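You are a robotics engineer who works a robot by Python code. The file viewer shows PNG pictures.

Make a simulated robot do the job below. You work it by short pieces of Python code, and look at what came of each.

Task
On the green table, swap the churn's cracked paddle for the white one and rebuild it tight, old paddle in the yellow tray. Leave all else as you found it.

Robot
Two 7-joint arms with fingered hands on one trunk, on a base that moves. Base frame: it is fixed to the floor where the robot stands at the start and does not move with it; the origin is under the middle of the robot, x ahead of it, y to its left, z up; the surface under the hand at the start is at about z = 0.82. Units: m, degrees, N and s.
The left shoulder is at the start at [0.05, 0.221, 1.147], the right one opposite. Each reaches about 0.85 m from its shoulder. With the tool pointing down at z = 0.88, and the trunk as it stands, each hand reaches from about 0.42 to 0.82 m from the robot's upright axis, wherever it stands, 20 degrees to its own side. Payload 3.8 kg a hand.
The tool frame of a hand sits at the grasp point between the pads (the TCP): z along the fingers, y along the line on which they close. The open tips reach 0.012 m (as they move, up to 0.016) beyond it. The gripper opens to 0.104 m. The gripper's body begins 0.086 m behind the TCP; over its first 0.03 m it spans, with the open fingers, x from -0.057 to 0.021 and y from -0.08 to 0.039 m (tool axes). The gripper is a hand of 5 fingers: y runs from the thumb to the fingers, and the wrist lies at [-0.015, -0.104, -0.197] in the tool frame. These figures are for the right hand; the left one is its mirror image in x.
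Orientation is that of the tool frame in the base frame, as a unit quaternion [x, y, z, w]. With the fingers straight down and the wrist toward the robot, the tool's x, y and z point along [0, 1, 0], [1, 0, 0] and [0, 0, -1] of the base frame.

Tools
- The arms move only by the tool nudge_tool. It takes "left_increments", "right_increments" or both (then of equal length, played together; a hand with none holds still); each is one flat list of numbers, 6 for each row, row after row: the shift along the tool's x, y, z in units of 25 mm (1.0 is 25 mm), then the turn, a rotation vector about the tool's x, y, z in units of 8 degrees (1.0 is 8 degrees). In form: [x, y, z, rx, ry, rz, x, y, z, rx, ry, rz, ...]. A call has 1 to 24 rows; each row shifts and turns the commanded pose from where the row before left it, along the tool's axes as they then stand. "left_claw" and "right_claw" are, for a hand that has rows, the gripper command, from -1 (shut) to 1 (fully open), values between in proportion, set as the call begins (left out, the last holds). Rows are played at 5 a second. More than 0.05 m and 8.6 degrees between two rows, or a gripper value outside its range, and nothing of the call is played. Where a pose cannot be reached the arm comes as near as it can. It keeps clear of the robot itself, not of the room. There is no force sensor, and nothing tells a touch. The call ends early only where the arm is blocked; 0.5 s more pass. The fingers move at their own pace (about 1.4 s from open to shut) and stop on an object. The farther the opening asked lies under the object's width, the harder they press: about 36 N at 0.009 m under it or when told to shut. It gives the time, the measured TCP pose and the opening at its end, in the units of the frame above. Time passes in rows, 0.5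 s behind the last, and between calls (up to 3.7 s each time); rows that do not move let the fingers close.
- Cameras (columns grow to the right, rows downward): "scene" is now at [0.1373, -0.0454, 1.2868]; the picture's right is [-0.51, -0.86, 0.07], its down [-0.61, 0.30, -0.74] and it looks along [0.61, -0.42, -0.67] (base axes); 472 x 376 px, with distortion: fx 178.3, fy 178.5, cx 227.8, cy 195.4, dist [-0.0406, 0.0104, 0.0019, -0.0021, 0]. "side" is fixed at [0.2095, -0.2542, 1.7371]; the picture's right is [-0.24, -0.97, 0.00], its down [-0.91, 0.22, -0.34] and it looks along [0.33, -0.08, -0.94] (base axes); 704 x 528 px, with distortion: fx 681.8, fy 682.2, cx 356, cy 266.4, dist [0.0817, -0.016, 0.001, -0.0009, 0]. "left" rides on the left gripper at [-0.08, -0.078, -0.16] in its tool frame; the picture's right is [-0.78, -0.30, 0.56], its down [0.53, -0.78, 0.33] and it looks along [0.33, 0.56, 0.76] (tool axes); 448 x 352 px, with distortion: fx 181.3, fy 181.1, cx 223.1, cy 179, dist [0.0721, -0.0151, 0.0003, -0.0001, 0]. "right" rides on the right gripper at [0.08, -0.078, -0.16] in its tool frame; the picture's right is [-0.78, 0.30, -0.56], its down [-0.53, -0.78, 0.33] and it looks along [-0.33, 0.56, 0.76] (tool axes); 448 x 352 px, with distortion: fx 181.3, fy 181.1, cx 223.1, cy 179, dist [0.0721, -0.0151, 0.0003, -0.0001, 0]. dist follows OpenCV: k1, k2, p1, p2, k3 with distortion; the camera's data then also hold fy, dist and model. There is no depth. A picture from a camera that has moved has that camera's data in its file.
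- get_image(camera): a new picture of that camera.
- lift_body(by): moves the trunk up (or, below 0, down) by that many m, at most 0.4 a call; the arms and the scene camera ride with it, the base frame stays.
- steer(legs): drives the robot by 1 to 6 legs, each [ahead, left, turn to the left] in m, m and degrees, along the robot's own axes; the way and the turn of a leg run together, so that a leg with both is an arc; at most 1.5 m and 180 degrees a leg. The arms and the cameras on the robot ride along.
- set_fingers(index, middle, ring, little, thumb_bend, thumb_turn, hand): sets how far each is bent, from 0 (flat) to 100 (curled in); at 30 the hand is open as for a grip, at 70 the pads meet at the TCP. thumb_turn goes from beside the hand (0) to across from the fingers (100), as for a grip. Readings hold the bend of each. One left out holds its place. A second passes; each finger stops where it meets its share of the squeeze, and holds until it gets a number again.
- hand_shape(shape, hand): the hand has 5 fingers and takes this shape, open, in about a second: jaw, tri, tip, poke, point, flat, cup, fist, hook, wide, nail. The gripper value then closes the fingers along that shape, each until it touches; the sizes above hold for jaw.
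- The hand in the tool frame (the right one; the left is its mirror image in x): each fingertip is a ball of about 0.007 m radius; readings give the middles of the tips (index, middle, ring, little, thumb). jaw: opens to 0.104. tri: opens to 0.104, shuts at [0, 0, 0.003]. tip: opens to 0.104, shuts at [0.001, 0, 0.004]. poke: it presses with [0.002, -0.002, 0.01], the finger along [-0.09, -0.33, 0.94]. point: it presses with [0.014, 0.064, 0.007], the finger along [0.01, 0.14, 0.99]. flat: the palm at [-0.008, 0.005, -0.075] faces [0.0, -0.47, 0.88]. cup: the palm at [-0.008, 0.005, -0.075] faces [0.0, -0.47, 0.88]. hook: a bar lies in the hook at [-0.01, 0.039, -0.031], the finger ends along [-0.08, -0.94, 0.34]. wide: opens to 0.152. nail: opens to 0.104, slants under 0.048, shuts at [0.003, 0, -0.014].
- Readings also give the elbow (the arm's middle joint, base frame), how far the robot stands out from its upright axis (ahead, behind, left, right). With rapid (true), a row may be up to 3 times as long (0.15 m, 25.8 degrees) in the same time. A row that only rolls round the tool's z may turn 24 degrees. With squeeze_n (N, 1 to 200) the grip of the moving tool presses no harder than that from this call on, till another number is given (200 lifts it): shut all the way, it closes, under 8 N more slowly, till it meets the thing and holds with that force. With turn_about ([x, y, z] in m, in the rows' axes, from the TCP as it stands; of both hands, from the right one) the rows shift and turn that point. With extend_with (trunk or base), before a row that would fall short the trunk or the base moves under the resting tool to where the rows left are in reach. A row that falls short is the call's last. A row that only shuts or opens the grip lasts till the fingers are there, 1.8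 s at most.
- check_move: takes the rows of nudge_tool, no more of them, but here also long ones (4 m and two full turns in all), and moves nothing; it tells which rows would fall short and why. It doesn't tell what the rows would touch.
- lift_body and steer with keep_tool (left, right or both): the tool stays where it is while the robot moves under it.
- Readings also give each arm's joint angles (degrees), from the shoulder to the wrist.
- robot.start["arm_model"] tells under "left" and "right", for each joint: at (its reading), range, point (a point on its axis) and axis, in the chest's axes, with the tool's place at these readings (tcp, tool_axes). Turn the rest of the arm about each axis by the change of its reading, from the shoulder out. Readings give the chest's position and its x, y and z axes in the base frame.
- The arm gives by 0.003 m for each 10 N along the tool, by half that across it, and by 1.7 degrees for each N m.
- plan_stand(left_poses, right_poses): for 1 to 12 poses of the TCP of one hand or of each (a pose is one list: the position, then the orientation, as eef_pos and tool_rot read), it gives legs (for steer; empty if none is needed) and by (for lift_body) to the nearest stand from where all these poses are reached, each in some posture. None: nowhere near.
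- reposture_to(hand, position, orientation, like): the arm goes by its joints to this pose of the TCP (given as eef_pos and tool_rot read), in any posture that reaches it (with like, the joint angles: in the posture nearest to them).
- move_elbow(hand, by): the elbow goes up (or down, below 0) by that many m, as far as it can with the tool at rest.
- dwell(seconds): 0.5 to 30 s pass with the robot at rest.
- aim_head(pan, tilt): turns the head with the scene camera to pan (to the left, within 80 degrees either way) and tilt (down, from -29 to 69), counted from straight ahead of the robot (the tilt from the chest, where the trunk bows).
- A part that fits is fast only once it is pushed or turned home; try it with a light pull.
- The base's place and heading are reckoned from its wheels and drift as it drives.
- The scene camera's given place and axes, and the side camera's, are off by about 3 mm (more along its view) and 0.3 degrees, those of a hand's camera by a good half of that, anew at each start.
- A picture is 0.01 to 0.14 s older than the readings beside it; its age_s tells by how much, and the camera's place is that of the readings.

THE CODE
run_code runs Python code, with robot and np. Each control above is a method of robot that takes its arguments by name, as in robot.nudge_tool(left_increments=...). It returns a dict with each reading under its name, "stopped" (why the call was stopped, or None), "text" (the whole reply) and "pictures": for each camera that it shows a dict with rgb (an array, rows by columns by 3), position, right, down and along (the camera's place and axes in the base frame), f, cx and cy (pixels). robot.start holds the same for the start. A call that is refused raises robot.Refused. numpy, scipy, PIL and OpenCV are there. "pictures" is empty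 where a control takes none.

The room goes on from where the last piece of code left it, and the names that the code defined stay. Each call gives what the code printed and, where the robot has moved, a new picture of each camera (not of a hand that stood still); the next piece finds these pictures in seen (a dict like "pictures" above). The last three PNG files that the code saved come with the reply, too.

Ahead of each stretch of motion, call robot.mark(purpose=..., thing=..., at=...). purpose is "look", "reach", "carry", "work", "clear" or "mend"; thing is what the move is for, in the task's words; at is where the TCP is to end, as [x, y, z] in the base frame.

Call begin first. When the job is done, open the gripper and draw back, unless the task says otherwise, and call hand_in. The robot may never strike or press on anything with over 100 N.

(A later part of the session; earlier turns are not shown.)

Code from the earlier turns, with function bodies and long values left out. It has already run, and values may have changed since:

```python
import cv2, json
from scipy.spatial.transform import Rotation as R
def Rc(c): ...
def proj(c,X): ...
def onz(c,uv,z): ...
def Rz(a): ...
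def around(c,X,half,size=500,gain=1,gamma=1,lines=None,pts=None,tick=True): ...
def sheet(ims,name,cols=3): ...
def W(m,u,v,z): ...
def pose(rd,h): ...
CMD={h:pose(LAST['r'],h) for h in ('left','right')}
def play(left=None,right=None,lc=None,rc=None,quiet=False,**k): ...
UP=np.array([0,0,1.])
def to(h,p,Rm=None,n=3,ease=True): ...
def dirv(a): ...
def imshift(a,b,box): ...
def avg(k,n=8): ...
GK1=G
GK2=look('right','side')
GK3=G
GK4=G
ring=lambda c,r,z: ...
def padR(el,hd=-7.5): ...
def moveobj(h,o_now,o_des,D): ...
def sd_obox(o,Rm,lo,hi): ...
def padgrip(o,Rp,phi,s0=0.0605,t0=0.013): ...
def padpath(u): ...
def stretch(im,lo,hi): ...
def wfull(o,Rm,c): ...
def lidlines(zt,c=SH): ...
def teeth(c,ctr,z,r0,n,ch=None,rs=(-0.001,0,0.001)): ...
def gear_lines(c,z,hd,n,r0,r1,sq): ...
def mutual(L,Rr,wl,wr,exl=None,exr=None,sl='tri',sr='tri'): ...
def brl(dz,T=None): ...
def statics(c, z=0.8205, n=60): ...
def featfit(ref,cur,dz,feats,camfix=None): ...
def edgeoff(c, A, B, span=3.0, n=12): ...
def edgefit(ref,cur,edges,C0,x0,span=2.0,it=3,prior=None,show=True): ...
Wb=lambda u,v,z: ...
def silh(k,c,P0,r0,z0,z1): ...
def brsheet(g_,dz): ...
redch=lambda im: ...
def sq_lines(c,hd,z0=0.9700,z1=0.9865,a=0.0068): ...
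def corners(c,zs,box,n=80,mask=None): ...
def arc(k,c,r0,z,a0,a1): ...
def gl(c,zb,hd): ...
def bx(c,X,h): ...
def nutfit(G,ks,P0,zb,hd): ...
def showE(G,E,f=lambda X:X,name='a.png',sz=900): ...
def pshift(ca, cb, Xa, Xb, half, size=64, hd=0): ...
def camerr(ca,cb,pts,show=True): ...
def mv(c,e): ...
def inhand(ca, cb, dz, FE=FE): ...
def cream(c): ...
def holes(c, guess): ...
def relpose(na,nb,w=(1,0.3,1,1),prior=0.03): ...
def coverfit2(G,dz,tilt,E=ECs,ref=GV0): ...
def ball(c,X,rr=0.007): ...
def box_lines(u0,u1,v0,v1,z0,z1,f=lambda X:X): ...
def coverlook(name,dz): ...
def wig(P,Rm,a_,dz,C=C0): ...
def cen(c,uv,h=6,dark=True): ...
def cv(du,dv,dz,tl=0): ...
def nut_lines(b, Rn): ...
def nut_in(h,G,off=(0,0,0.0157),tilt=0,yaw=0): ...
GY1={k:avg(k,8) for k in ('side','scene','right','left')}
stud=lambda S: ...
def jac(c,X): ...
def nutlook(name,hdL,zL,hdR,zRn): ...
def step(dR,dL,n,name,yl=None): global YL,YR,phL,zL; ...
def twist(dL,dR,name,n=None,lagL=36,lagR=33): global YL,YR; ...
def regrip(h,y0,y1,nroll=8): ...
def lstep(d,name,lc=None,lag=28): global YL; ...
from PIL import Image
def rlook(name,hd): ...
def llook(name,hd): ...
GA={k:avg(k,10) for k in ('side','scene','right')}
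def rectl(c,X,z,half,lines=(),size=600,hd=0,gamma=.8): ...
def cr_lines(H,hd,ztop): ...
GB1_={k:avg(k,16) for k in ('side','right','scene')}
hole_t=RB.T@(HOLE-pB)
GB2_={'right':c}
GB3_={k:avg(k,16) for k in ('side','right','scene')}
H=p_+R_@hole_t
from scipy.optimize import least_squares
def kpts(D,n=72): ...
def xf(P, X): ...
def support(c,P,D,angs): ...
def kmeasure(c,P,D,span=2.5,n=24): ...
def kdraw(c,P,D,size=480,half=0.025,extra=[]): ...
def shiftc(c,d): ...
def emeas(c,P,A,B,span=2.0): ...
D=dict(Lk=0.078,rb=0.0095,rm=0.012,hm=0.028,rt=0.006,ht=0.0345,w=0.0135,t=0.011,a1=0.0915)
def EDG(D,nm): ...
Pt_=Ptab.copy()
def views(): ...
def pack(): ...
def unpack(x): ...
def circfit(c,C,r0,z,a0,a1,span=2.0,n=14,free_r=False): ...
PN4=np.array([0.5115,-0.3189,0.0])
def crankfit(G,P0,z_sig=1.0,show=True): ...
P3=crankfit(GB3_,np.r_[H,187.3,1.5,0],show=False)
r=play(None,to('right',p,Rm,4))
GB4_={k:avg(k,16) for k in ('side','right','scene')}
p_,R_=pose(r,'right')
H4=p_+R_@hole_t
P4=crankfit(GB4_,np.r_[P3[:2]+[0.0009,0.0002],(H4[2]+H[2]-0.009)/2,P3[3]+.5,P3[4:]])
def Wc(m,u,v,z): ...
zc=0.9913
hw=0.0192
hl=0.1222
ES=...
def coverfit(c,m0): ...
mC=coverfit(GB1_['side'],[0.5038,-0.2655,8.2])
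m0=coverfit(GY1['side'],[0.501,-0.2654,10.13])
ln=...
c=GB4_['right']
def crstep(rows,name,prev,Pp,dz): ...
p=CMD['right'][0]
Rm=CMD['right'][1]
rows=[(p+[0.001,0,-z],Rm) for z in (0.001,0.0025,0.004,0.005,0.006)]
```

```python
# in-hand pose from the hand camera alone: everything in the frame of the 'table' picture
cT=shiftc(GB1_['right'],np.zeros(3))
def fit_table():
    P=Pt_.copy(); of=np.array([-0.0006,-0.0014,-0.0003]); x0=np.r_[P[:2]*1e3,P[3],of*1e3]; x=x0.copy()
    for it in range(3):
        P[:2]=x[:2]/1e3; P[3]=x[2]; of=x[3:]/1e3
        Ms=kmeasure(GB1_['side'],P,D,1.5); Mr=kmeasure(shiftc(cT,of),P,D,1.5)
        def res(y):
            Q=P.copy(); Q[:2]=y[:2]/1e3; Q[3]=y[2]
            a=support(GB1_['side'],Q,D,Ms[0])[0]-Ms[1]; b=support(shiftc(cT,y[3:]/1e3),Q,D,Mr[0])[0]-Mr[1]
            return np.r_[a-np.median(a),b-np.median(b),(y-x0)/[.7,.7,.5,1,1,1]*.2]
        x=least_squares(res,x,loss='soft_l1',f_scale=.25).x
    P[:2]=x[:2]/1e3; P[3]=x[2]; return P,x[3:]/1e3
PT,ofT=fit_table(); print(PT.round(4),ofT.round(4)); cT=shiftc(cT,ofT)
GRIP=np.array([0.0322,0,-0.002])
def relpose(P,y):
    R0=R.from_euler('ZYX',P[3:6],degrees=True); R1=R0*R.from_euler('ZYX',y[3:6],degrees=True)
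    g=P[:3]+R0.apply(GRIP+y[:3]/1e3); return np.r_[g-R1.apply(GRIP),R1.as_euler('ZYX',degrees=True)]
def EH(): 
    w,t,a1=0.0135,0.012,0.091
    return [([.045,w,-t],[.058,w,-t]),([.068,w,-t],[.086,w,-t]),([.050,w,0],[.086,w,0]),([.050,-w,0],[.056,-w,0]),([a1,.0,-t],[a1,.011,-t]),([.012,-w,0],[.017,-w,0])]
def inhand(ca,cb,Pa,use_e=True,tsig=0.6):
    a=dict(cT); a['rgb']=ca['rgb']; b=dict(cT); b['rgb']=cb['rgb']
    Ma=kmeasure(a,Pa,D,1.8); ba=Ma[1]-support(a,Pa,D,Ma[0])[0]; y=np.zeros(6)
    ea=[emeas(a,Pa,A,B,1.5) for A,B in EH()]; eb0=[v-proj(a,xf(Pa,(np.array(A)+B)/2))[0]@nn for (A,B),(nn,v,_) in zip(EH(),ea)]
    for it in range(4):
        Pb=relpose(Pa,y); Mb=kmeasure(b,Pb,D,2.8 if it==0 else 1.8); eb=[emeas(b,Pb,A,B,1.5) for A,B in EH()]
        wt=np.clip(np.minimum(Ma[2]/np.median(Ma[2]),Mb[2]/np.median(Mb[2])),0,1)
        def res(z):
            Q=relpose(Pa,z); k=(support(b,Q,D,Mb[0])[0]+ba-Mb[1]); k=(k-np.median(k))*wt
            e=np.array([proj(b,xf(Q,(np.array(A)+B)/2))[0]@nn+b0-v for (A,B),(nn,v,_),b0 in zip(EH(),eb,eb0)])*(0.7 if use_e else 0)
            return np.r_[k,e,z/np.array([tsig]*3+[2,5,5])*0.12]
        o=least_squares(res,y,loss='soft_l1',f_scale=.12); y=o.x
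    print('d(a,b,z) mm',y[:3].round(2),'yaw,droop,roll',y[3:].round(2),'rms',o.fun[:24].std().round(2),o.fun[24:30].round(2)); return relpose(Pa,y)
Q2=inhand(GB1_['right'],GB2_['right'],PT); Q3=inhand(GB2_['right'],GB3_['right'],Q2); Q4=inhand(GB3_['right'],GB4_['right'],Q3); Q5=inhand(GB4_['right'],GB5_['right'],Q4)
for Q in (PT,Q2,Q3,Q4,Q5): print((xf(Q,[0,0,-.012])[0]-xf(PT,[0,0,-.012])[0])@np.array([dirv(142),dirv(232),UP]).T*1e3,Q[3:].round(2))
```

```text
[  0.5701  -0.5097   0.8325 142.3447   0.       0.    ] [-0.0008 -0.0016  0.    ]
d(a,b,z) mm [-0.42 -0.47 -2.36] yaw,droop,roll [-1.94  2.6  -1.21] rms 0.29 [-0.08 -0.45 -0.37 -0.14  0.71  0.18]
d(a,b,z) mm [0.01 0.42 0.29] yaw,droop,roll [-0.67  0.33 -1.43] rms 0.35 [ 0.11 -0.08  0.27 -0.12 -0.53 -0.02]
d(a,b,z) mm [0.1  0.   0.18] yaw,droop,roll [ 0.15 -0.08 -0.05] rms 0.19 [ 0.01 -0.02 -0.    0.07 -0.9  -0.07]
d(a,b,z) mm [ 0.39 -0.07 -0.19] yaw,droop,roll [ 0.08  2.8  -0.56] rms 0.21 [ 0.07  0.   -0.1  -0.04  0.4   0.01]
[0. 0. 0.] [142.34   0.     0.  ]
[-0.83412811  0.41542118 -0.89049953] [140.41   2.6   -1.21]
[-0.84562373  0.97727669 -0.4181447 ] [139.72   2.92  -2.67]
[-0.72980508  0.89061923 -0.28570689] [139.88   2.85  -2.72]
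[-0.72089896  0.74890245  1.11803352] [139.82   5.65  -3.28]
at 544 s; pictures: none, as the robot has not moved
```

```python
print('pin in GK4', circfit(GK4['side'],PN4,0.0117,1.012,120,250), 'in GB1_',circfit(GB1_['side'],PN4,0.0117,1.012,120,250))
print('cover GK1/GK4')
for b in ((380,205,405,235),):
    for g in (GK1,GK2,GK3):
        try: print(imshift(GK4['side']['rgb'],g['side']['rgb'],b))
        except Exception: print('fail')
for g in (GK1,GK2):
    Pk=crankfit(g,np.r_[0.5100,-0.3193,1.021,203.5,2.5,0],z_sig=1.5,show=False)
ims=[kdraw(GK2['side'],Pk,D,640,0.06,[(xf(Pk,[A,B]),(255,0,255)) for A,B in EDG(D,'side')])]
ims+=[around(g['side'],np.r_[0.47,-0.324,1.035],0.05,640,gamma=.55) for g in (GB4_,GB5_)]
sc=avg('scene',24)
ims+=[around(g,np.r_[0.50,-0.32,1.03],0.05,640,gamma=.6,lines=[(l,(255,0,255)) for l in sq_lines(PN4,7,1.012,1.024,0.015)]) for g in (GB3_['scene'],GB4_['scene'],sc)]
sheet(ims,'a.png',3)
```

```text
pin in GK4 (array([ 0.51049, -0.31833]), np.float64(0.0117), np.float64(0.45)) in GB1_ (array([ 0.51207, -0.3189 ]), np.float64(0.0117), np.float64(0.16))
cover GK1/GK4
(array([-3.05,  1.83], dtype=float32), 0.583)
(array([-5.8 ,  4.61], dtype=float32), 0.57)
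(array([-5.83,  2.63], dtype=float32), 0.603)
crank [0.5087, -0.3208, 1.0237] [202.7, 2.0, 2.3] cam off [-0.9 -1.8 -0.7] hole bottom - pin mm [-2.2  -2.17] z 1.0117
crank [0.5084, -0.3205, 1.0239] [203.0, 1.9, 2.4] cam off [-0.9 -1.7 -1.1] hole bottom - pin mm [-2.53 -1.89] z 1.012
at 544 s; pictures: a.png
```

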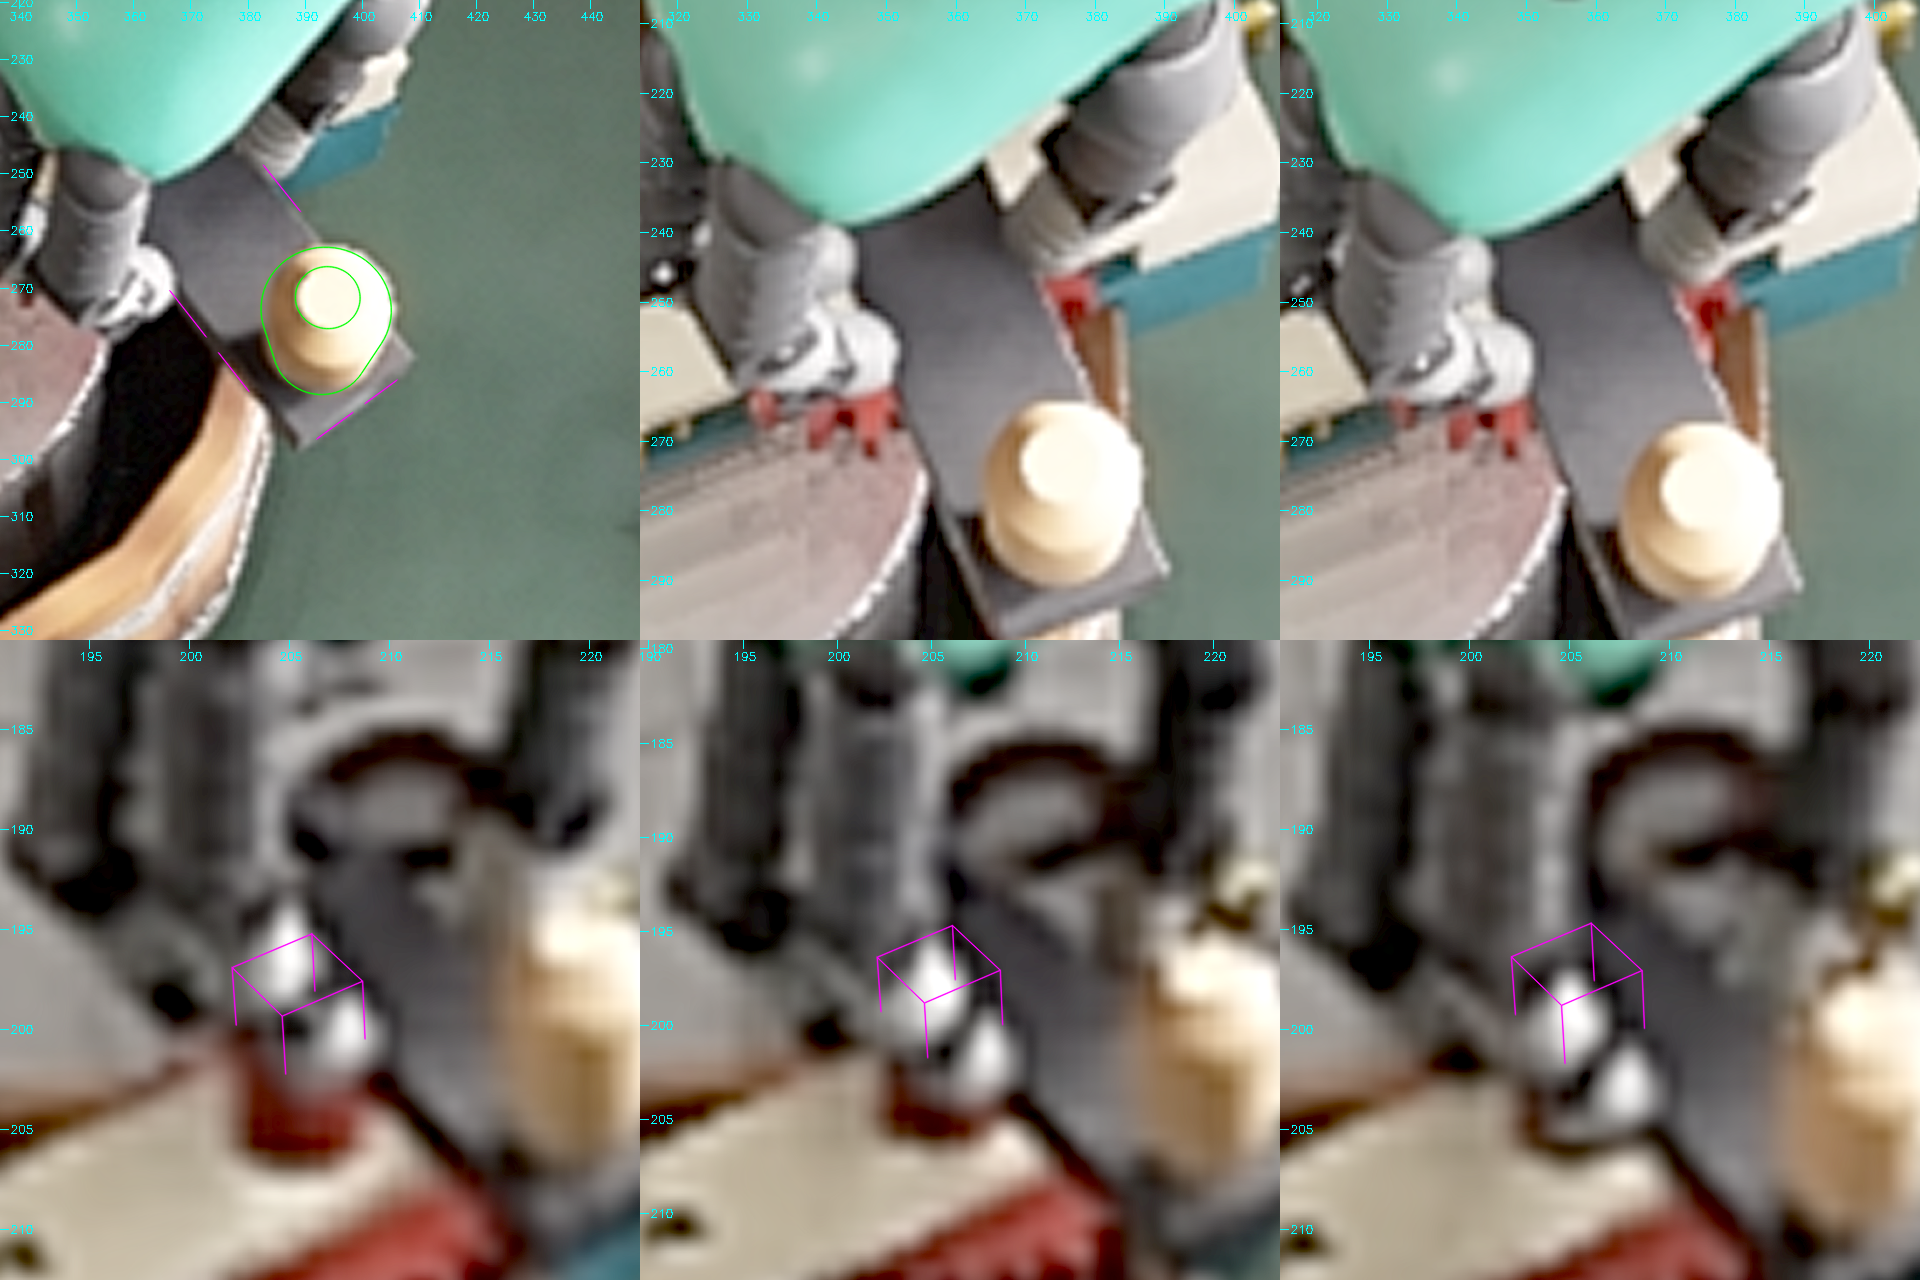

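```python
def relcam(c_now,Q):
    # crank pose Q is given in the frame of the 'table' picture; carry it over to the camera c_now
    Ra=np.array(Rc(cT)); Rb=np.array(Rc(c_now)); T=Rb.T@Ra
    Rq=T@R.from_euler('ZYX',Q[3:6],degrees=True).as_matrix()
    return np.r_[np.array(c_now['position'])+T@(Q[:3]-cT['position']),R.from_matrix(Rq).as_euler('ZYX',degrees=True)]
def blobc(c,X,rad):
    uv=proj(c,X)[0]; im=c['rgb'].astype(float); sat=(im[...,2]+1)/(im[...,0]+1)
    yy,xx=np.mgrid[:im.shape[0],:im.shape[1]]
    for _ in range(4):
        w=np.clip(sat-0.75,0,.25)*np.clip(im[...,2]-50,0,60)*(np.hypot(xx-uv[0],yy-uv[1])<rad); uv=np.array([(w*xx).sum(),(w*yy).sum()])/w.sum()
    return uv
SRn=np.r_[onz(GB1_['side'],blobc(GB1_['side'],Wc(mC,0.108,0,1.0006),3.2),1.0006)].ravel(); SLn=np.r_[onz(GB1_['side'],blobc(GB1_['side'],Wc(mC,-0.108,0,1.0006),3.2),1.0006)].ravel()
print(SRn.round(4),SLn.round(4),'pin by studs',(SRn*.75+SLn*.25).round(4))
EHC=[((.075,hw,zc),(.10,hw,zc)),((hl,-.016,zc),(hl,-.003,zc)),((.07,-hw,.9825),(.09,-hw,.9825)),((-.08,-hw,.9825),(-.03,-hw,.9825)),((-hl,-.018,zc),(-hl,-.009,zc)),((-.12,hw,zc),(-.10,hw,zc))]
def camfit(c):
    uv=blobc(c,SRn,3.8); ob=[]
    for A,B in EHC:
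        a_,b_=Wc(mC,*A),Wc(mC,*B); o,st,_,nn=edgeoff(c,a_,b_,2.0); ob.append(((a_+b_)/2,nn,proj(c,(a_+b_)/2)[0]@nn+o,np.sign((proj(c,(a_+b_)/2)[0]-proj(c,Wc(mC,(A[0]+B[0])/2*.9,0,.987))[0])@nn)))
    f=lambda x:np.r_[(proj(shiftc(c,x[:3]/1e3),SRn)[0]-uv)*1.5,[proj(shiftc(c,x[:3]/1e3),M)[0]@nn+s*x[3]-v for M,nn,v,s in ob],x[:3]*0.2,x[3]*.3]
    o=least_squares(f,np.zeros(4),loss='soft_l1',f_scale=.3); print('cam',o.x.round(2),o.fun[:8].round(2)); return o.x[:3]/1e3
for G_,Q in ((GB3_,Q3),(GB4_,Q4),(GB5_,Q5)):
    of=camfit(G_['right']); Pq=relcam(shiftc(G_['right'],of),Q); hb=xf(Pq,[0,0,-.012])[0]
    Ms=kmeasure(G_['side'],Pq,D,3.0); d=Ms[1]-support(G_['side'],Pq,D,Ms[0])[0]; N=np.c_[np.cos(Ms[0]),np.sin(Ms[0]),np.ones(24)]
    print('  hand only: hole bottom-pin',((hb-PN4)[:2]*1e3).round(2),hb[2].round(4),Pq[3:].round(1),' knob in side view off by px',np.linalg.lstsq(N,d,rcond=None)[0].round(2), 'edges',[round(emeas(G_['side'],Pq,A,B,2.0)[1]-proj(G_['side'],xf(Pq,(np.array(A)+B)/2))[0]@emeas(G_['side'],Pq,A,B,2.0)[0],2) for A,B in EDG(dict(w=.0135,t=.012,a1=.091),'side')])
```

```text
[ 0.5188 -0.3722  1.0006] [ 0.4877 -0.1594  1.0006] pin by studs [ 0.511  -0.319   1.0006]
cam [ 0.29 -0.17  1.8   0.19] [-0.26 -0.25 -0.16  0.37 -0.57 -0.16 -0.16  0.14]
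  hand only: hole bottom-pin [0.17 1.19] 1.0364 [-175.4    2.6   -2.6]  knob in side view off by px [ 2.22 -1.28 -0.01] edges [np.float64(-2.25), np.float64(0.57), np.float64(-1.13), np.float64(1.81), np.float64(-0.48)]
cam [-0.54 -0.56 -0.19  0.25] [-0.15 -0.3  -0.15  0.49 -0.55 -0.01 -0.03  0.2 ]
  hand only: hole bottom-pin [0.26 1.28] 1.028 [-174.9    2.6   -2.5]  knob in side view off by px [ 1.79 -1.59  0.13] edges [np.float64(-2.32), np.float64(-0.02), np.float64(-1.07), np.float64(0.28), np.float64(-0.49)]
cam [-0.5  -2.35  0.04  0.3 ] [-0.29  0.05 -0.15 -0.08 -0.4   0.12 -0.1   0.06]
  hand only: hole bottom-pin [0.71 2.14] 1.0249 [-174.8    5.5   -3.1]  knob in side view off by px [ 2.08 -1.12  0.16] edges [np.float64(-2.29), np.float64(-0.92), np.float64(-1.34), np.float64(0.03), np.float64(-0.6)]
at 544 s; pictures: none, as the robot has not moved
```

```python
def planerect(c,P,a0,a1,hb,ppm=14,gamma=.6,z=0):
    A_,B_=np.meshgrid(np.arange(a0,a1,0.001/ppm),np.arange(-hb,hb,0.001/ppm))
    uv=proj(c,xf(P,np.c_[A_.ravel(),B_.ravel(),np.full(A_.size,z)])).reshape(A_.shape+(2,)).astype(np.float32)
    im=cv2.remap(c['rgb'],uv[...,0],uv[...,1],cv2.INTER_LANCZOS4); im=np.ascontiguousarray((255*(im/255.)**gamma).astype(np.uint8))
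    for b in (-0.0135,0.0135):
        y=int(round((b+hb)*1e3*ppm))
        for x in range(0,im.shape[1],28): cv2.line(im,(x,y),(x+8,y),(0,255,0),1)
    for a in np.arange(0,a1,0.01):
        x=int(round((a-a0)*1e3*ppm)); cv2.putText(im,str(int(round(a*1e3))),(x,14),0,.45,(0,255,255),1); cv2.line(im,(x,0),(x,20),(0,255,255),1)
    return im
Pa=np.r_[PN4[:2]-[0.0009,0],1.0365,187,4.5,0]
Pb=np.r_[PN4[:2]-[0.001,0],1.0402,187,1.7,0]
of5=np.array([-0.5,-2.35,0])/1e3
out=np.vstack([planerect(GB5_['side'],Pa,-0.015,0.105,0.022),planerect(shiftc(GB5_['right'],of5),Pa,-0.015,0.105,0.022),planerect(GA['side'],np.r_[Pt_],-0.015,0.105,0.022,gamma=.45)])
Image.fromarray(out).save('a.png')
```

```text
at 544 s; pictures: a.png
```

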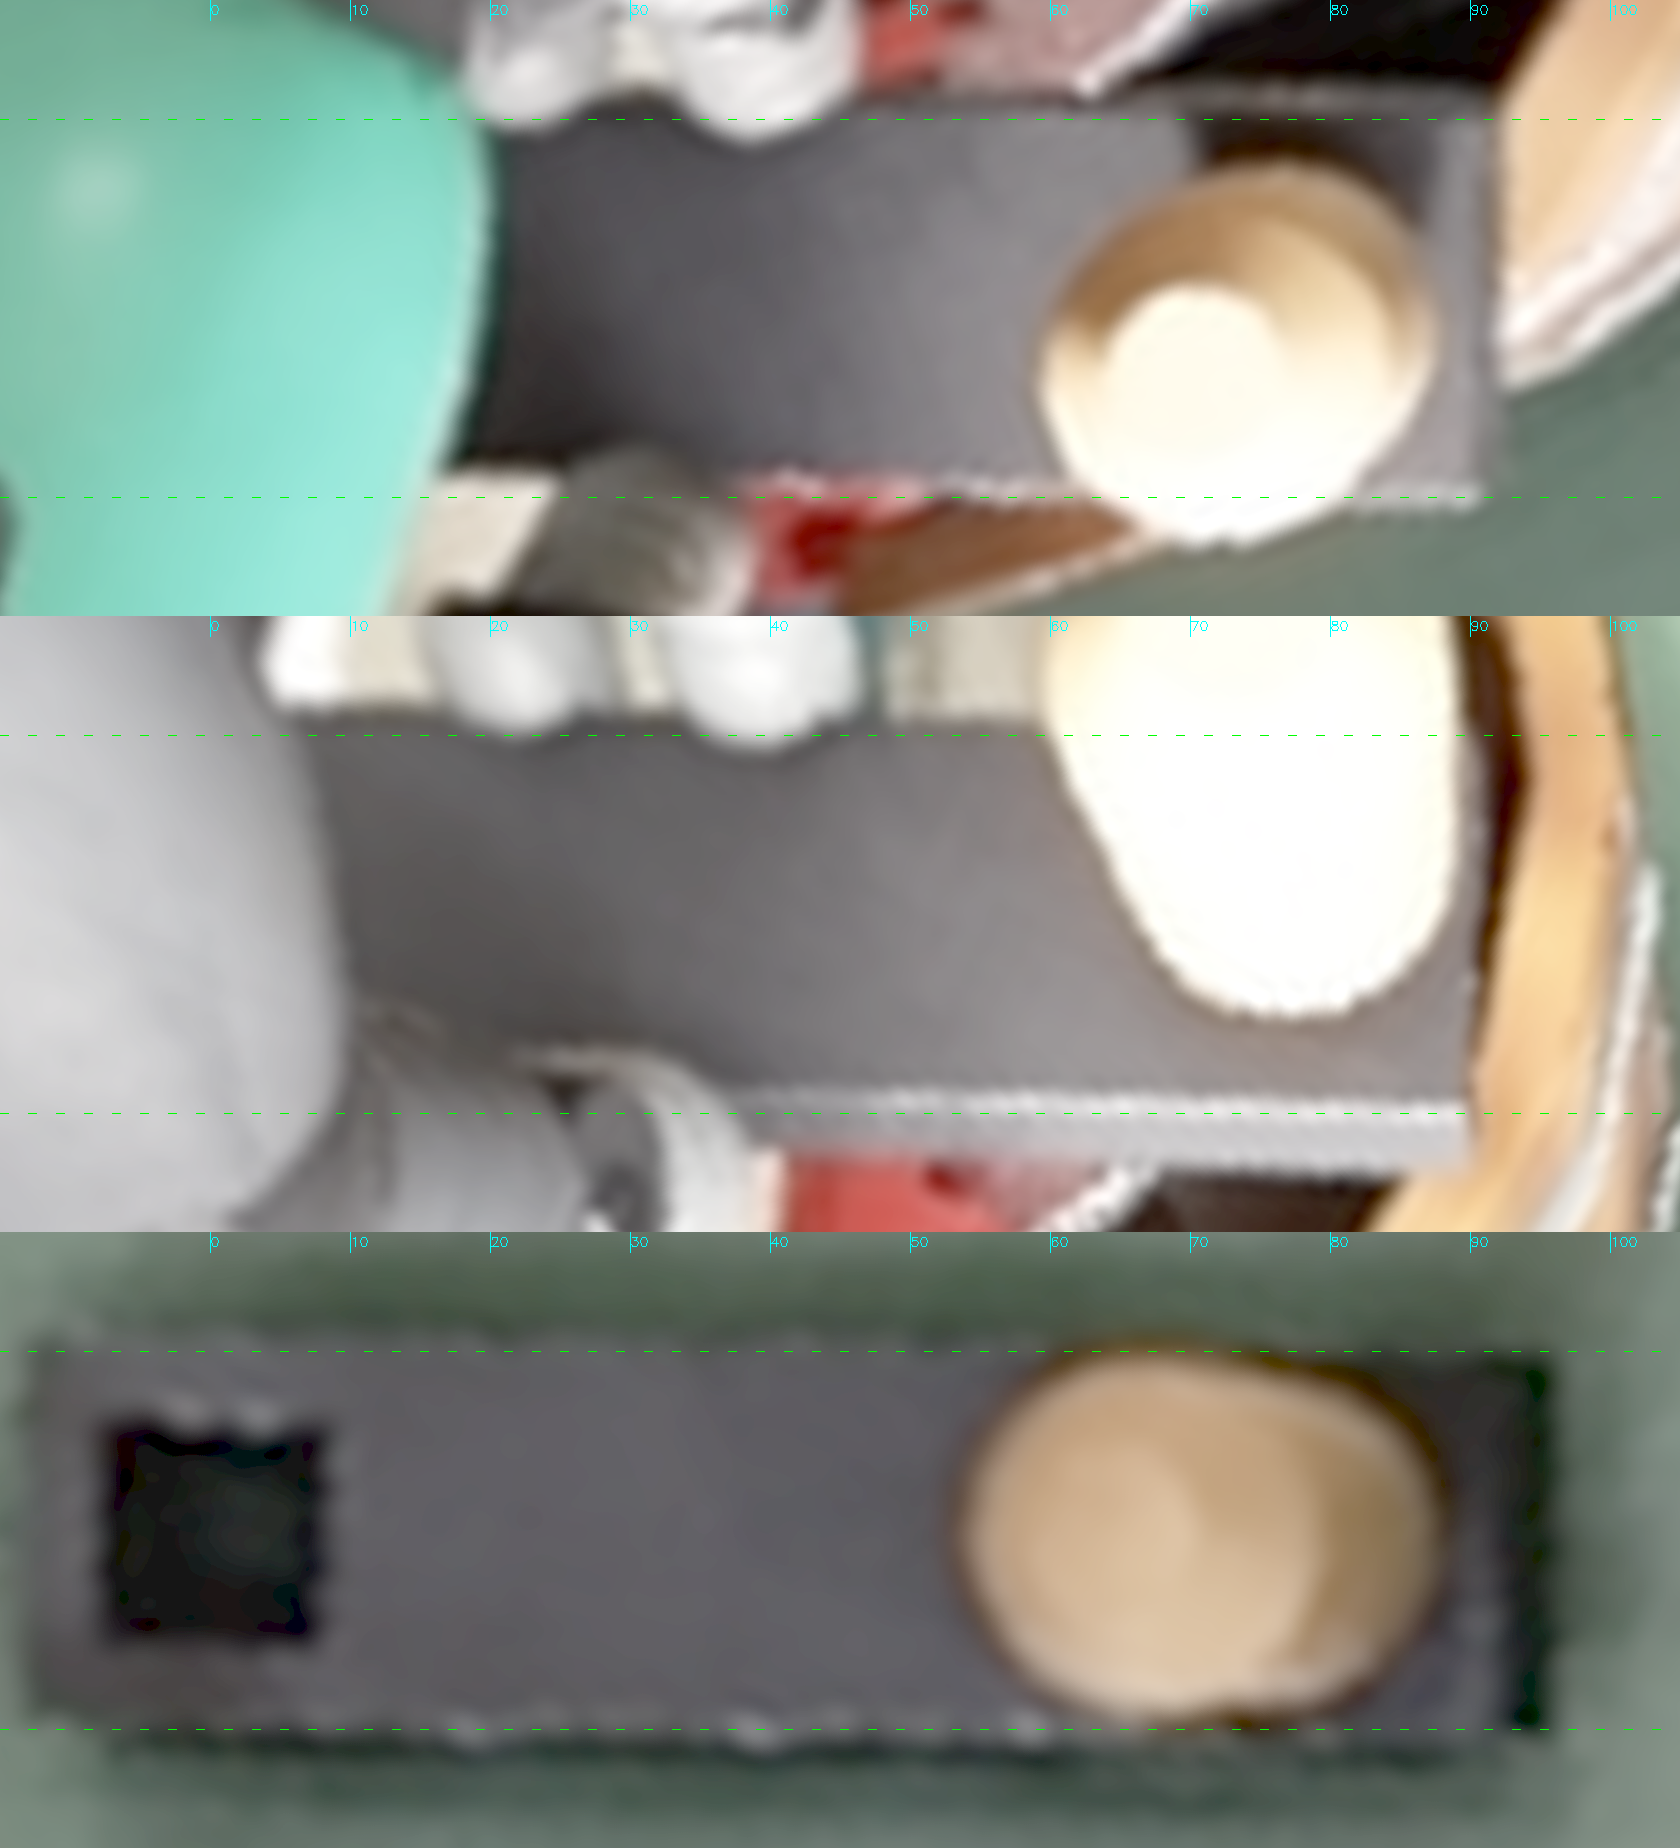

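```python
Hn=np.r_[PN4[:2],1.024]
p,Rm=moveobj('right',Hn,Hn+[-0.0010,-0.0018,0.0],Rz(-0.8))
r=play(None,to('right',p,Rm,2))
GB6_={k:avg(k,12) for k in ('side','right')}
def strips(G,P):
    of=camfit(G['right']); Image.fromarray(np.vstack([planerect(G['side'],P,-0.005,0.105,0.02),planerect(shiftc(G['right'],of),P,-0.005,0.105,0.02)])).save('a.png')
def shifts(a,b):
    for k,bx in (('right',(166,165,208,204)),('side',(360,262,392,298)),('side',(332,262,350,278))):
        try: print(k,imshift(a[k]['rgb'],b[k]['rgb'],bx))
        except Exception: print('fail')
shifts(GB5_,GB6_); strips(GB6_,Pa)
```

```text
t 544.6 stopped None
  right cmd [ 0.4803 -0.325   1.0361] err mm [-0.5  2.4 -1.5] deg [-0.1 -0.1 -0.1] open 0.0217 q [97, 59, -95, 87, 127, -76, -74] tips [0.0081, 0.0172, 0.0039] [-0.0001, -0.0196, 0.003]
right (array([ 0.18, -0.17], dtype=float32), 0.992)
side (array([ 1.1 , -0.31], dtype=float32), 0.993)
side (array([ 0.97, -0.14], dtype=float32), 0.957)
cam [-1.48 -0.33  0.52  0.13] [-0.14 -0.18 -0.12  0.29 -0.54  0.01 -0.15  0.31]
at 545 s; pictures: scene, side, a.png
```

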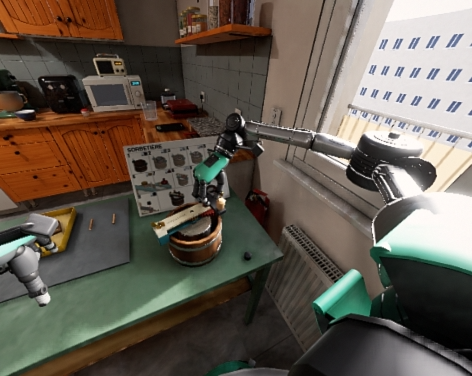

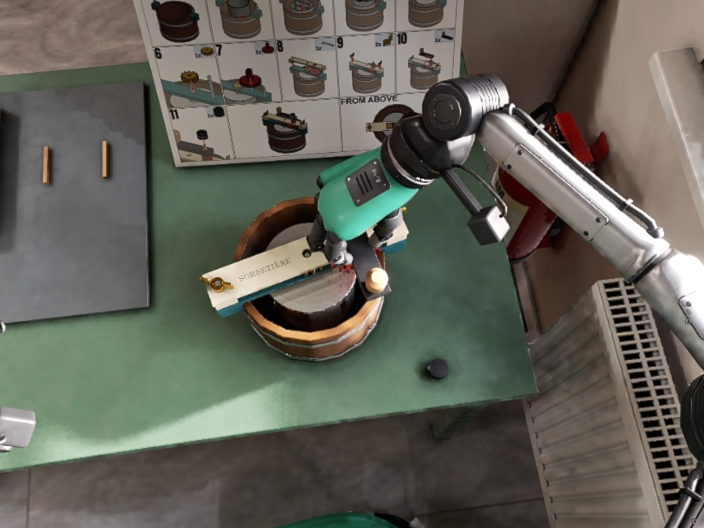

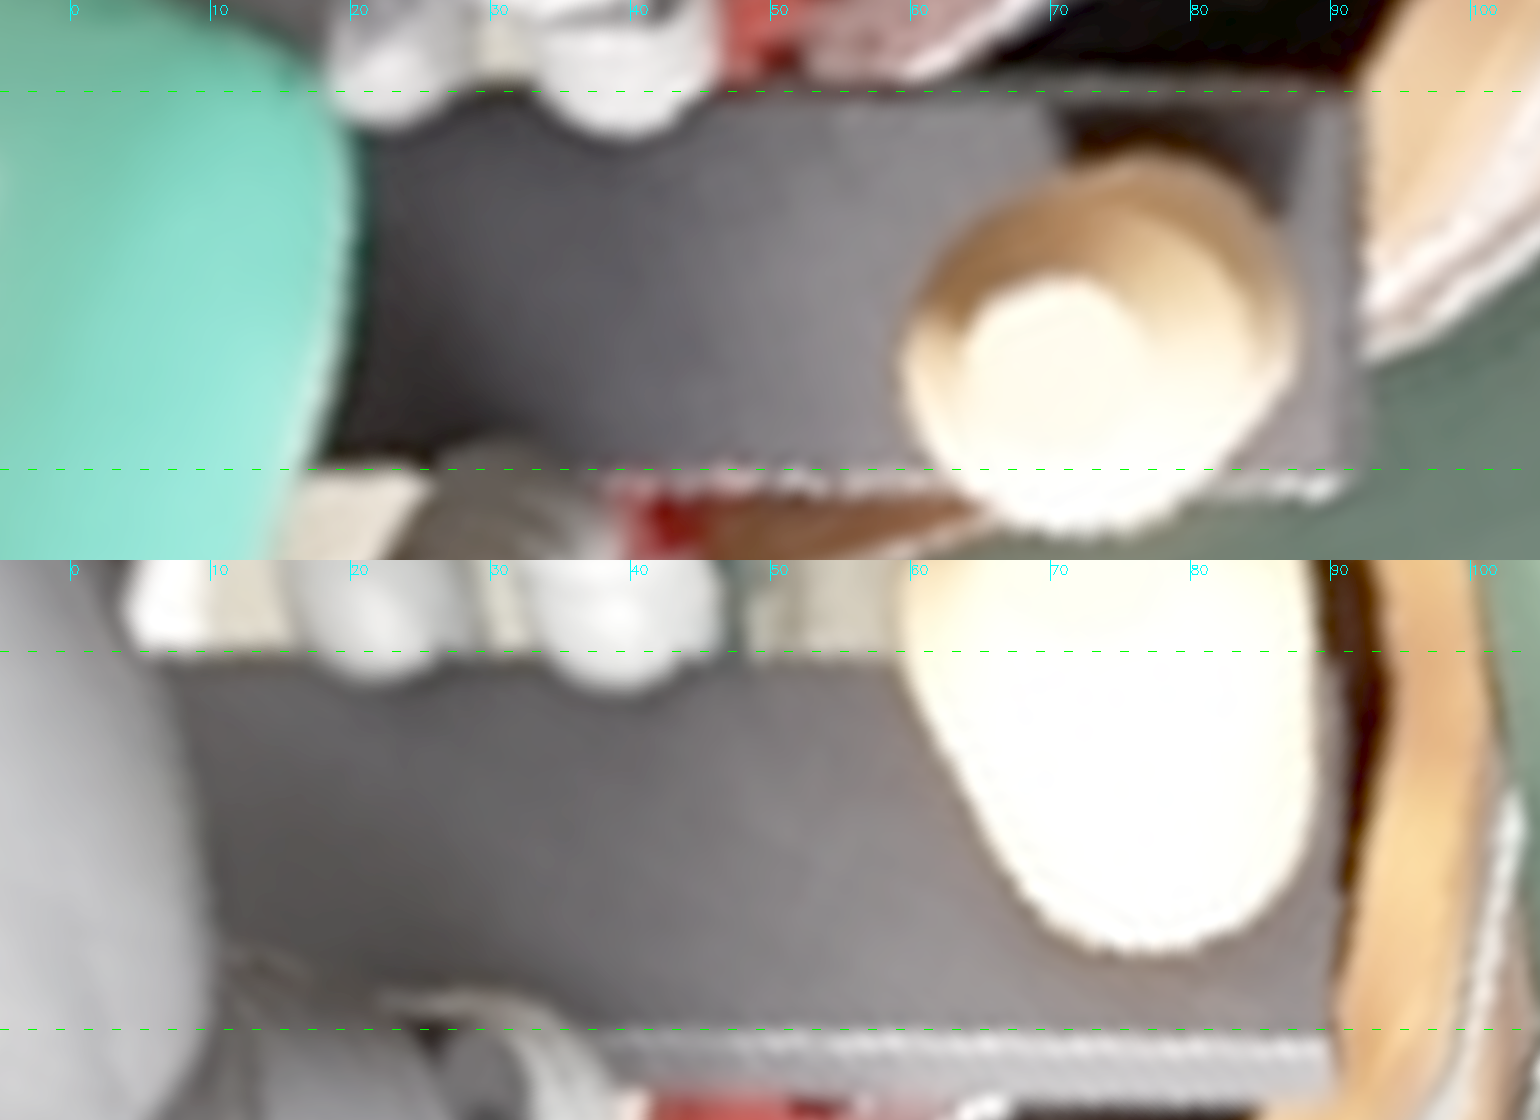

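```python
p,Rm=CMD['right']
r=play(None,[(p+[-0.0009,0,0],Rm),(p+[-0.0009,0,-0.0005],Rm),(p+[-0.0008,0,-0.0015],Rm),(p+[-0.0006,0,-0.0022],Rm)])
GB7_={k:avg(k,12) for k in ('side','right')}
shifts(GB6_,GB7_); strips(GB7_,Pa-[0,0,0.002,0,0,0])
```

```text
t 545.5 stopped None
  right cmd [ 0.4797 -0.325   1.0339] err mm [-0.6  1.9 -0.7] deg [-0.1 -0.  -0.1] open 0.0216 q [97, 59, -95, 87, 127, -76, -74] tips [0.0081, 0.0172, 0.0039] [-0.0001, -0.0196, 0.003]
right (array([1.15, 0.04], dtype=float32), 0.99)
side (array([0.59, 0.28], dtype=float32), 0.99)
side (array([0.93, 0.87], dtype=float32), 0.92)
cam [-1.35 -0.95  1.28  0.13] [-0.36 -0.13 -0.19  0.19 -0.72 -0.07 -0.3   0.25]
at 546 s; pictures: scene, side, a.png
```

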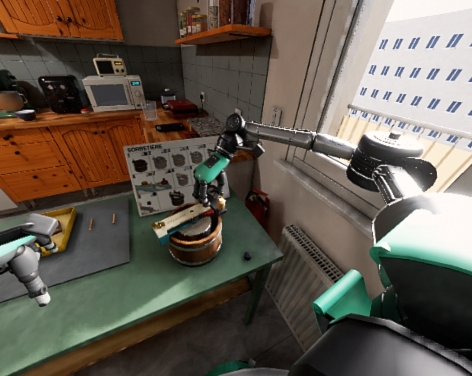

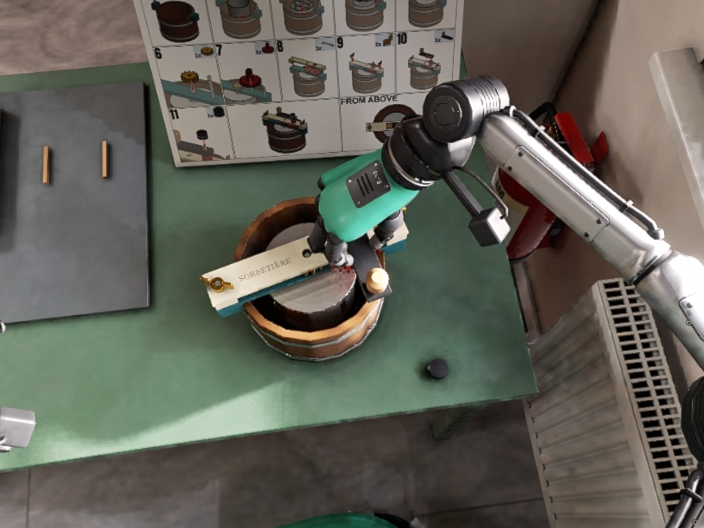

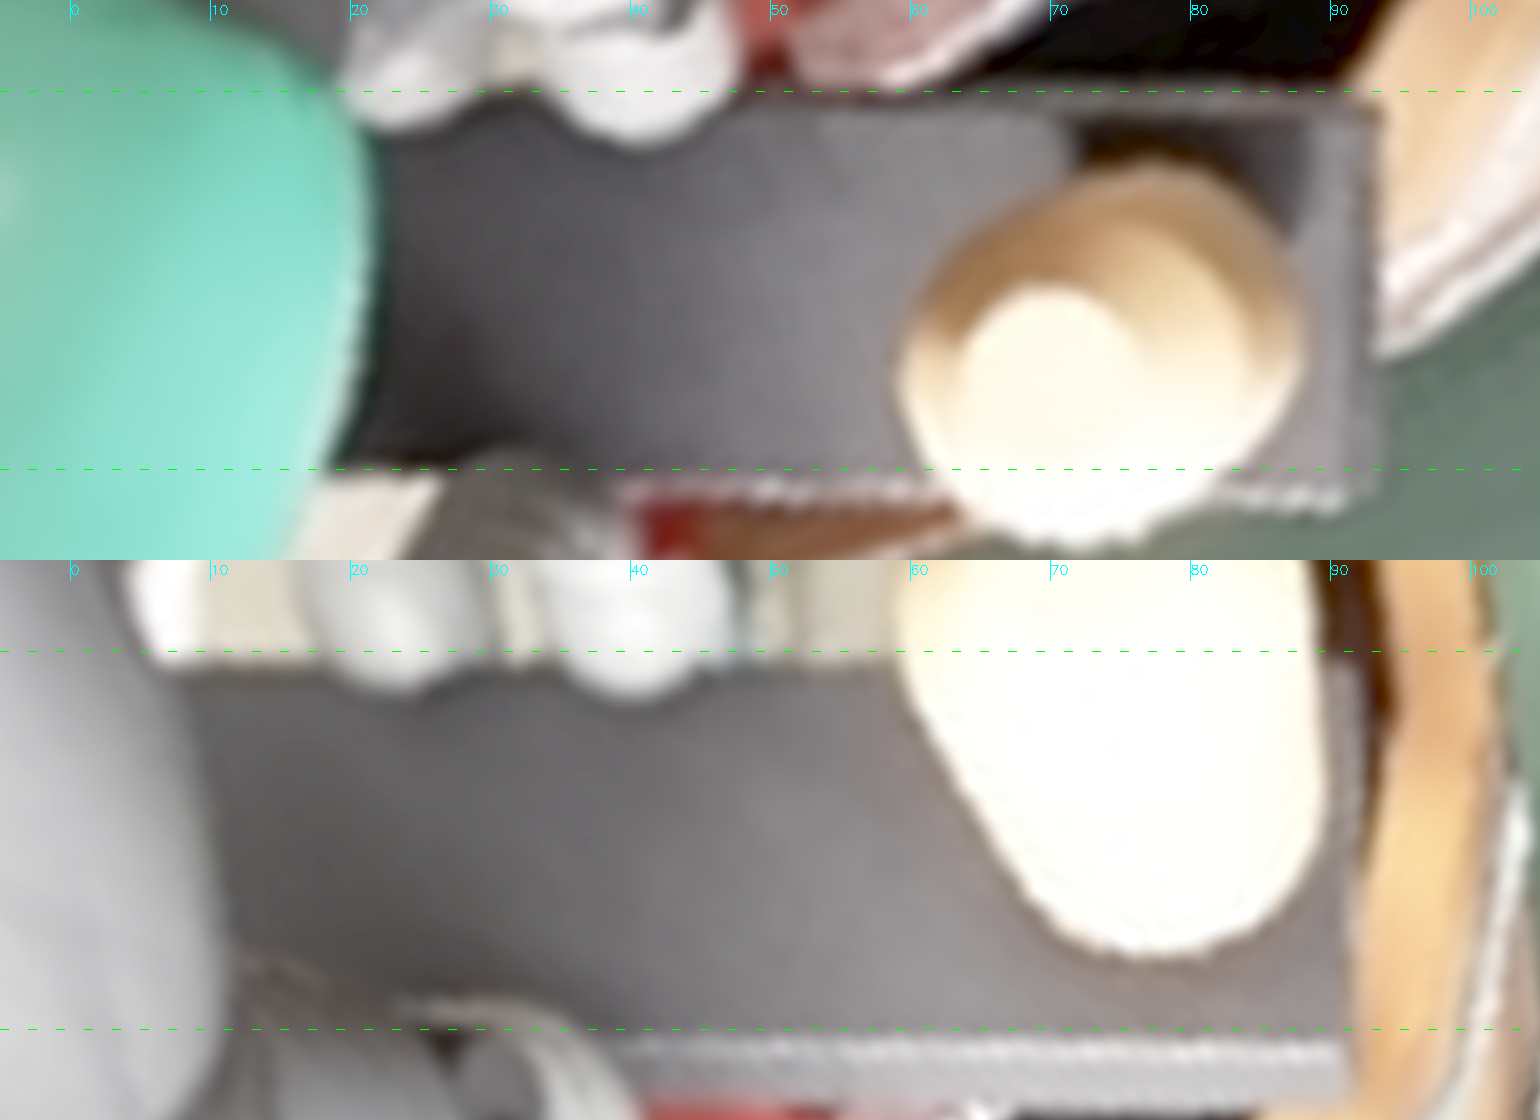

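```python
p,Rm=CMD['right']
r=play(None,[(p+[0.0001,0.0003,-z],Rm) for z in (0.0015,0.0035,0.0055,0.007,0.008)])
GB8_={k:avg(k,12) for k in ('side','right')}
shifts(GB7_,GB8_); strips(GB8_,np.r_[PN4[:2]-[0.0005,0],1.025,188,3,0])
p_,R_=pose(r,'right'); print(p_, (p_+R_@hole_t).round(4))
```

```text
t 546.7 stopped None
  right cmd [ 0.4798 -0.3247  1.0259] err mm [-0.6  1.9  0.6] deg [-0.1 -0.1 -0.1] open 0.0217 q [96, 59, -95, 87, 127, -75, -74] tips [0.0081, 0.0172, 0.0039] [-0.0001, -0.0196, 0.003]
right (array([-0.67, -0.92], dtype=float32), 0.98)
side (array([-1.86,  4.02], dtype=float32), 0.988)
side (array([-0.25,  1.72], dtype=float32), 0.88)
cam [-0.35  0.3   1.35  0.08] [-0.07 -0.27 -0.06  0.63 -0.48 -0.02 -0.14  0.24]
[ 0.4792 -0.3228  1.0265] [ 0.5114 -0.3202  1.0259]
at 547 s; pictures: scene, right, side, a.png
```

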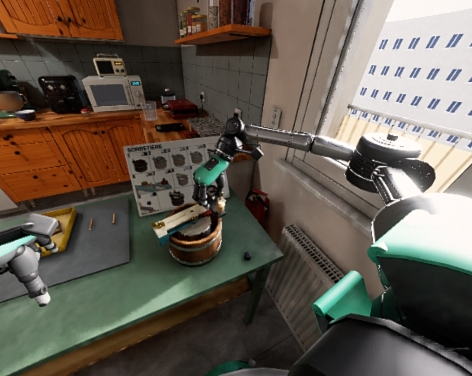

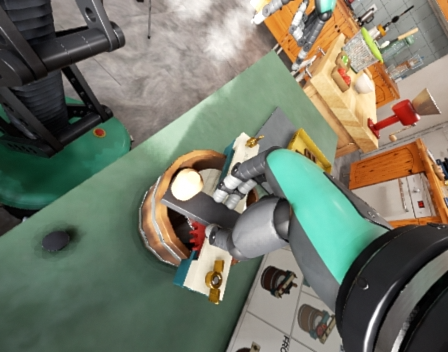

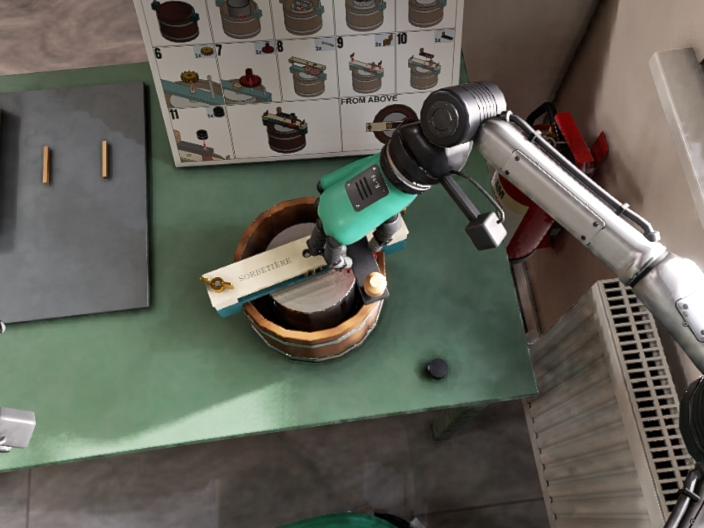

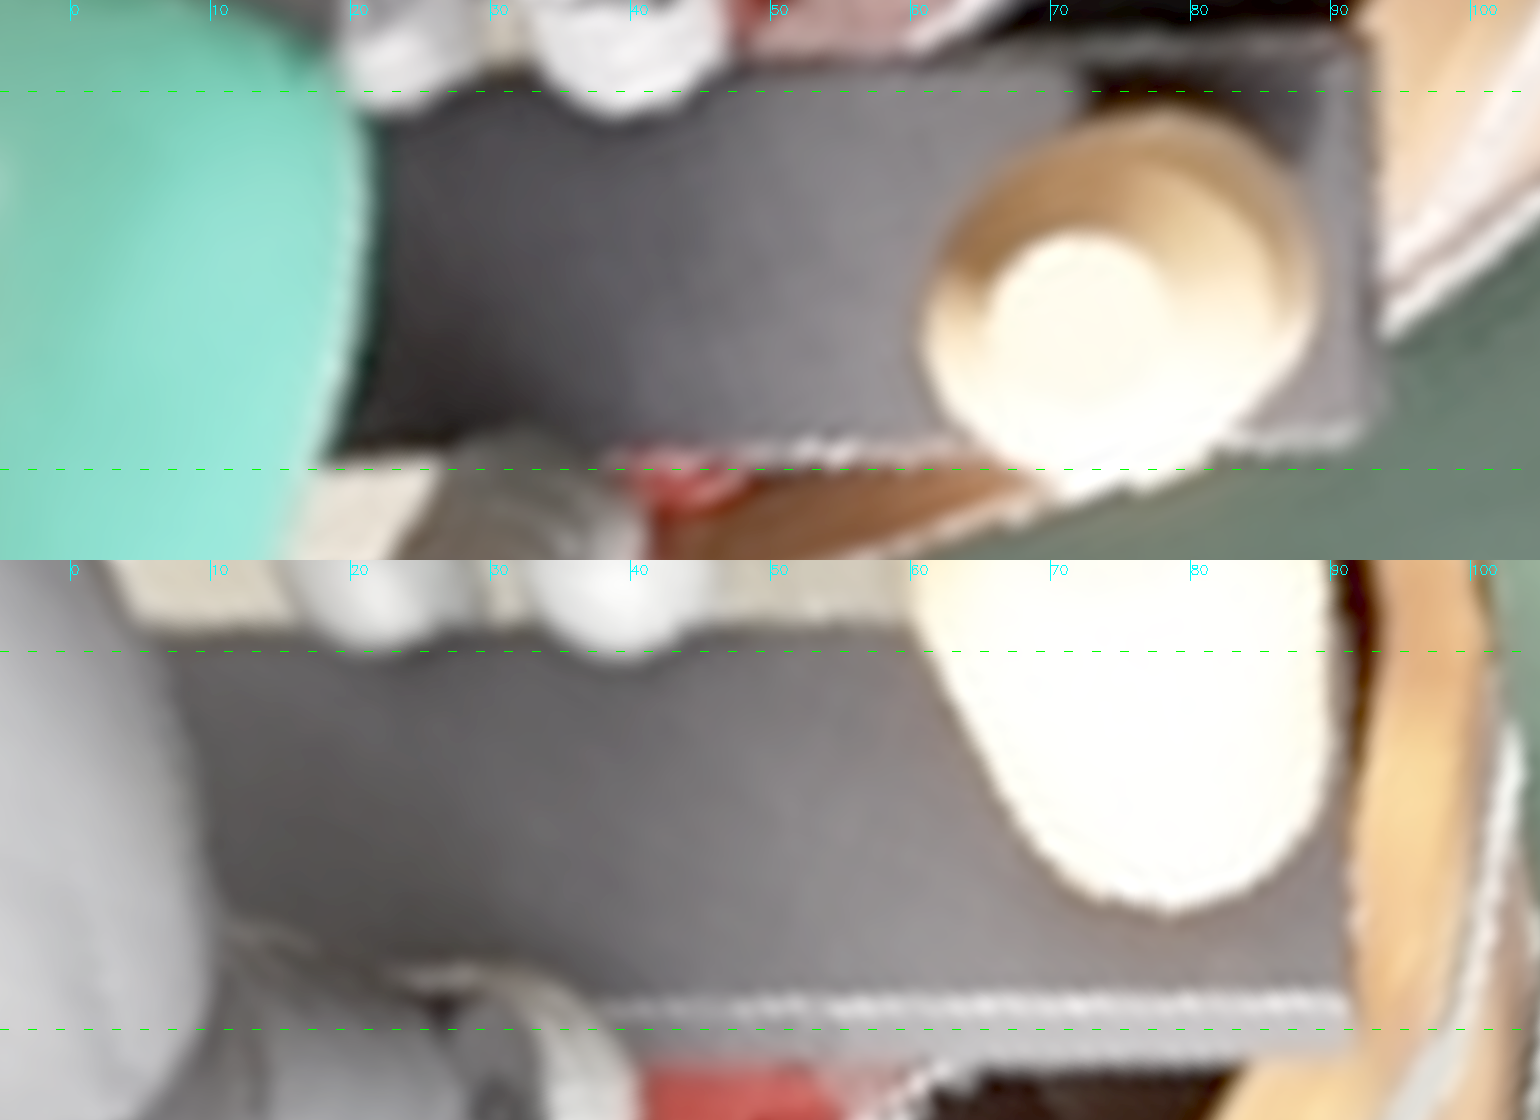

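```python
p,Rm=CMD['right']; ax=dirv(277)
def tilt(th): return R.from_rotvec(-ax*np.radians(th)).as_matrix()
g0=p+[0,0,-0.003]
def tp(th,d): return (g0+tilt(th)@(p-g0)+np.array(d),tilt(th)@Rm)
rows=[tp(1.5,[0,-.0003,0.0008]),tp(3.2,[0,-.0005,0.0012]),tp(4.5,[0,-.0005,0.0008]),tp(5,[0,-.0005,-0.0005]),tp(5,[0,-.0005,-0.002]),tp(5,[0,-.0005,-0.003])]
r=play(None,rows)
GB9_={k:avg(k,12) for k in ('side','right')}
shifts(GB8_,GB9_); strips(GB9_,np.r_[PN4[:2],1.022,187,0,0])
p_,R_=pose(r,'right'); print(p_, (p_+R_@hole_t).round(4))
```

```text
t 548.2 stopped None
  right cmd [ 0.48   -0.3252  1.0229] err mm [-0.1  2.7  1.2] deg [-0.2 -0.5 -0.1] open 0.0217 q [96, 56, -95, 82, 128, -79, -73] tips [0.0081, 0.0172, 0.0039] [-0.0001, -0.0196, 0.003]
right (array([-1.99,  0.67], dtype=float32), 0.867)
side (array([ 0.38, -0.94], dtype=float32), 0.993)
side (array([-0.26, -0.99], dtype=float32), 0.894)
cam [-0.89 -0.53  1.14  0.22] [-0.59 -0.29 -0.09  0.47 -0.51 -0.4  -0.21  0.03]
[ 0.4799 -0.3225  1.0241] [ 0.5119 -0.3199  1.0209]
at 548 s; pictures: scene, right, side, a.png
```

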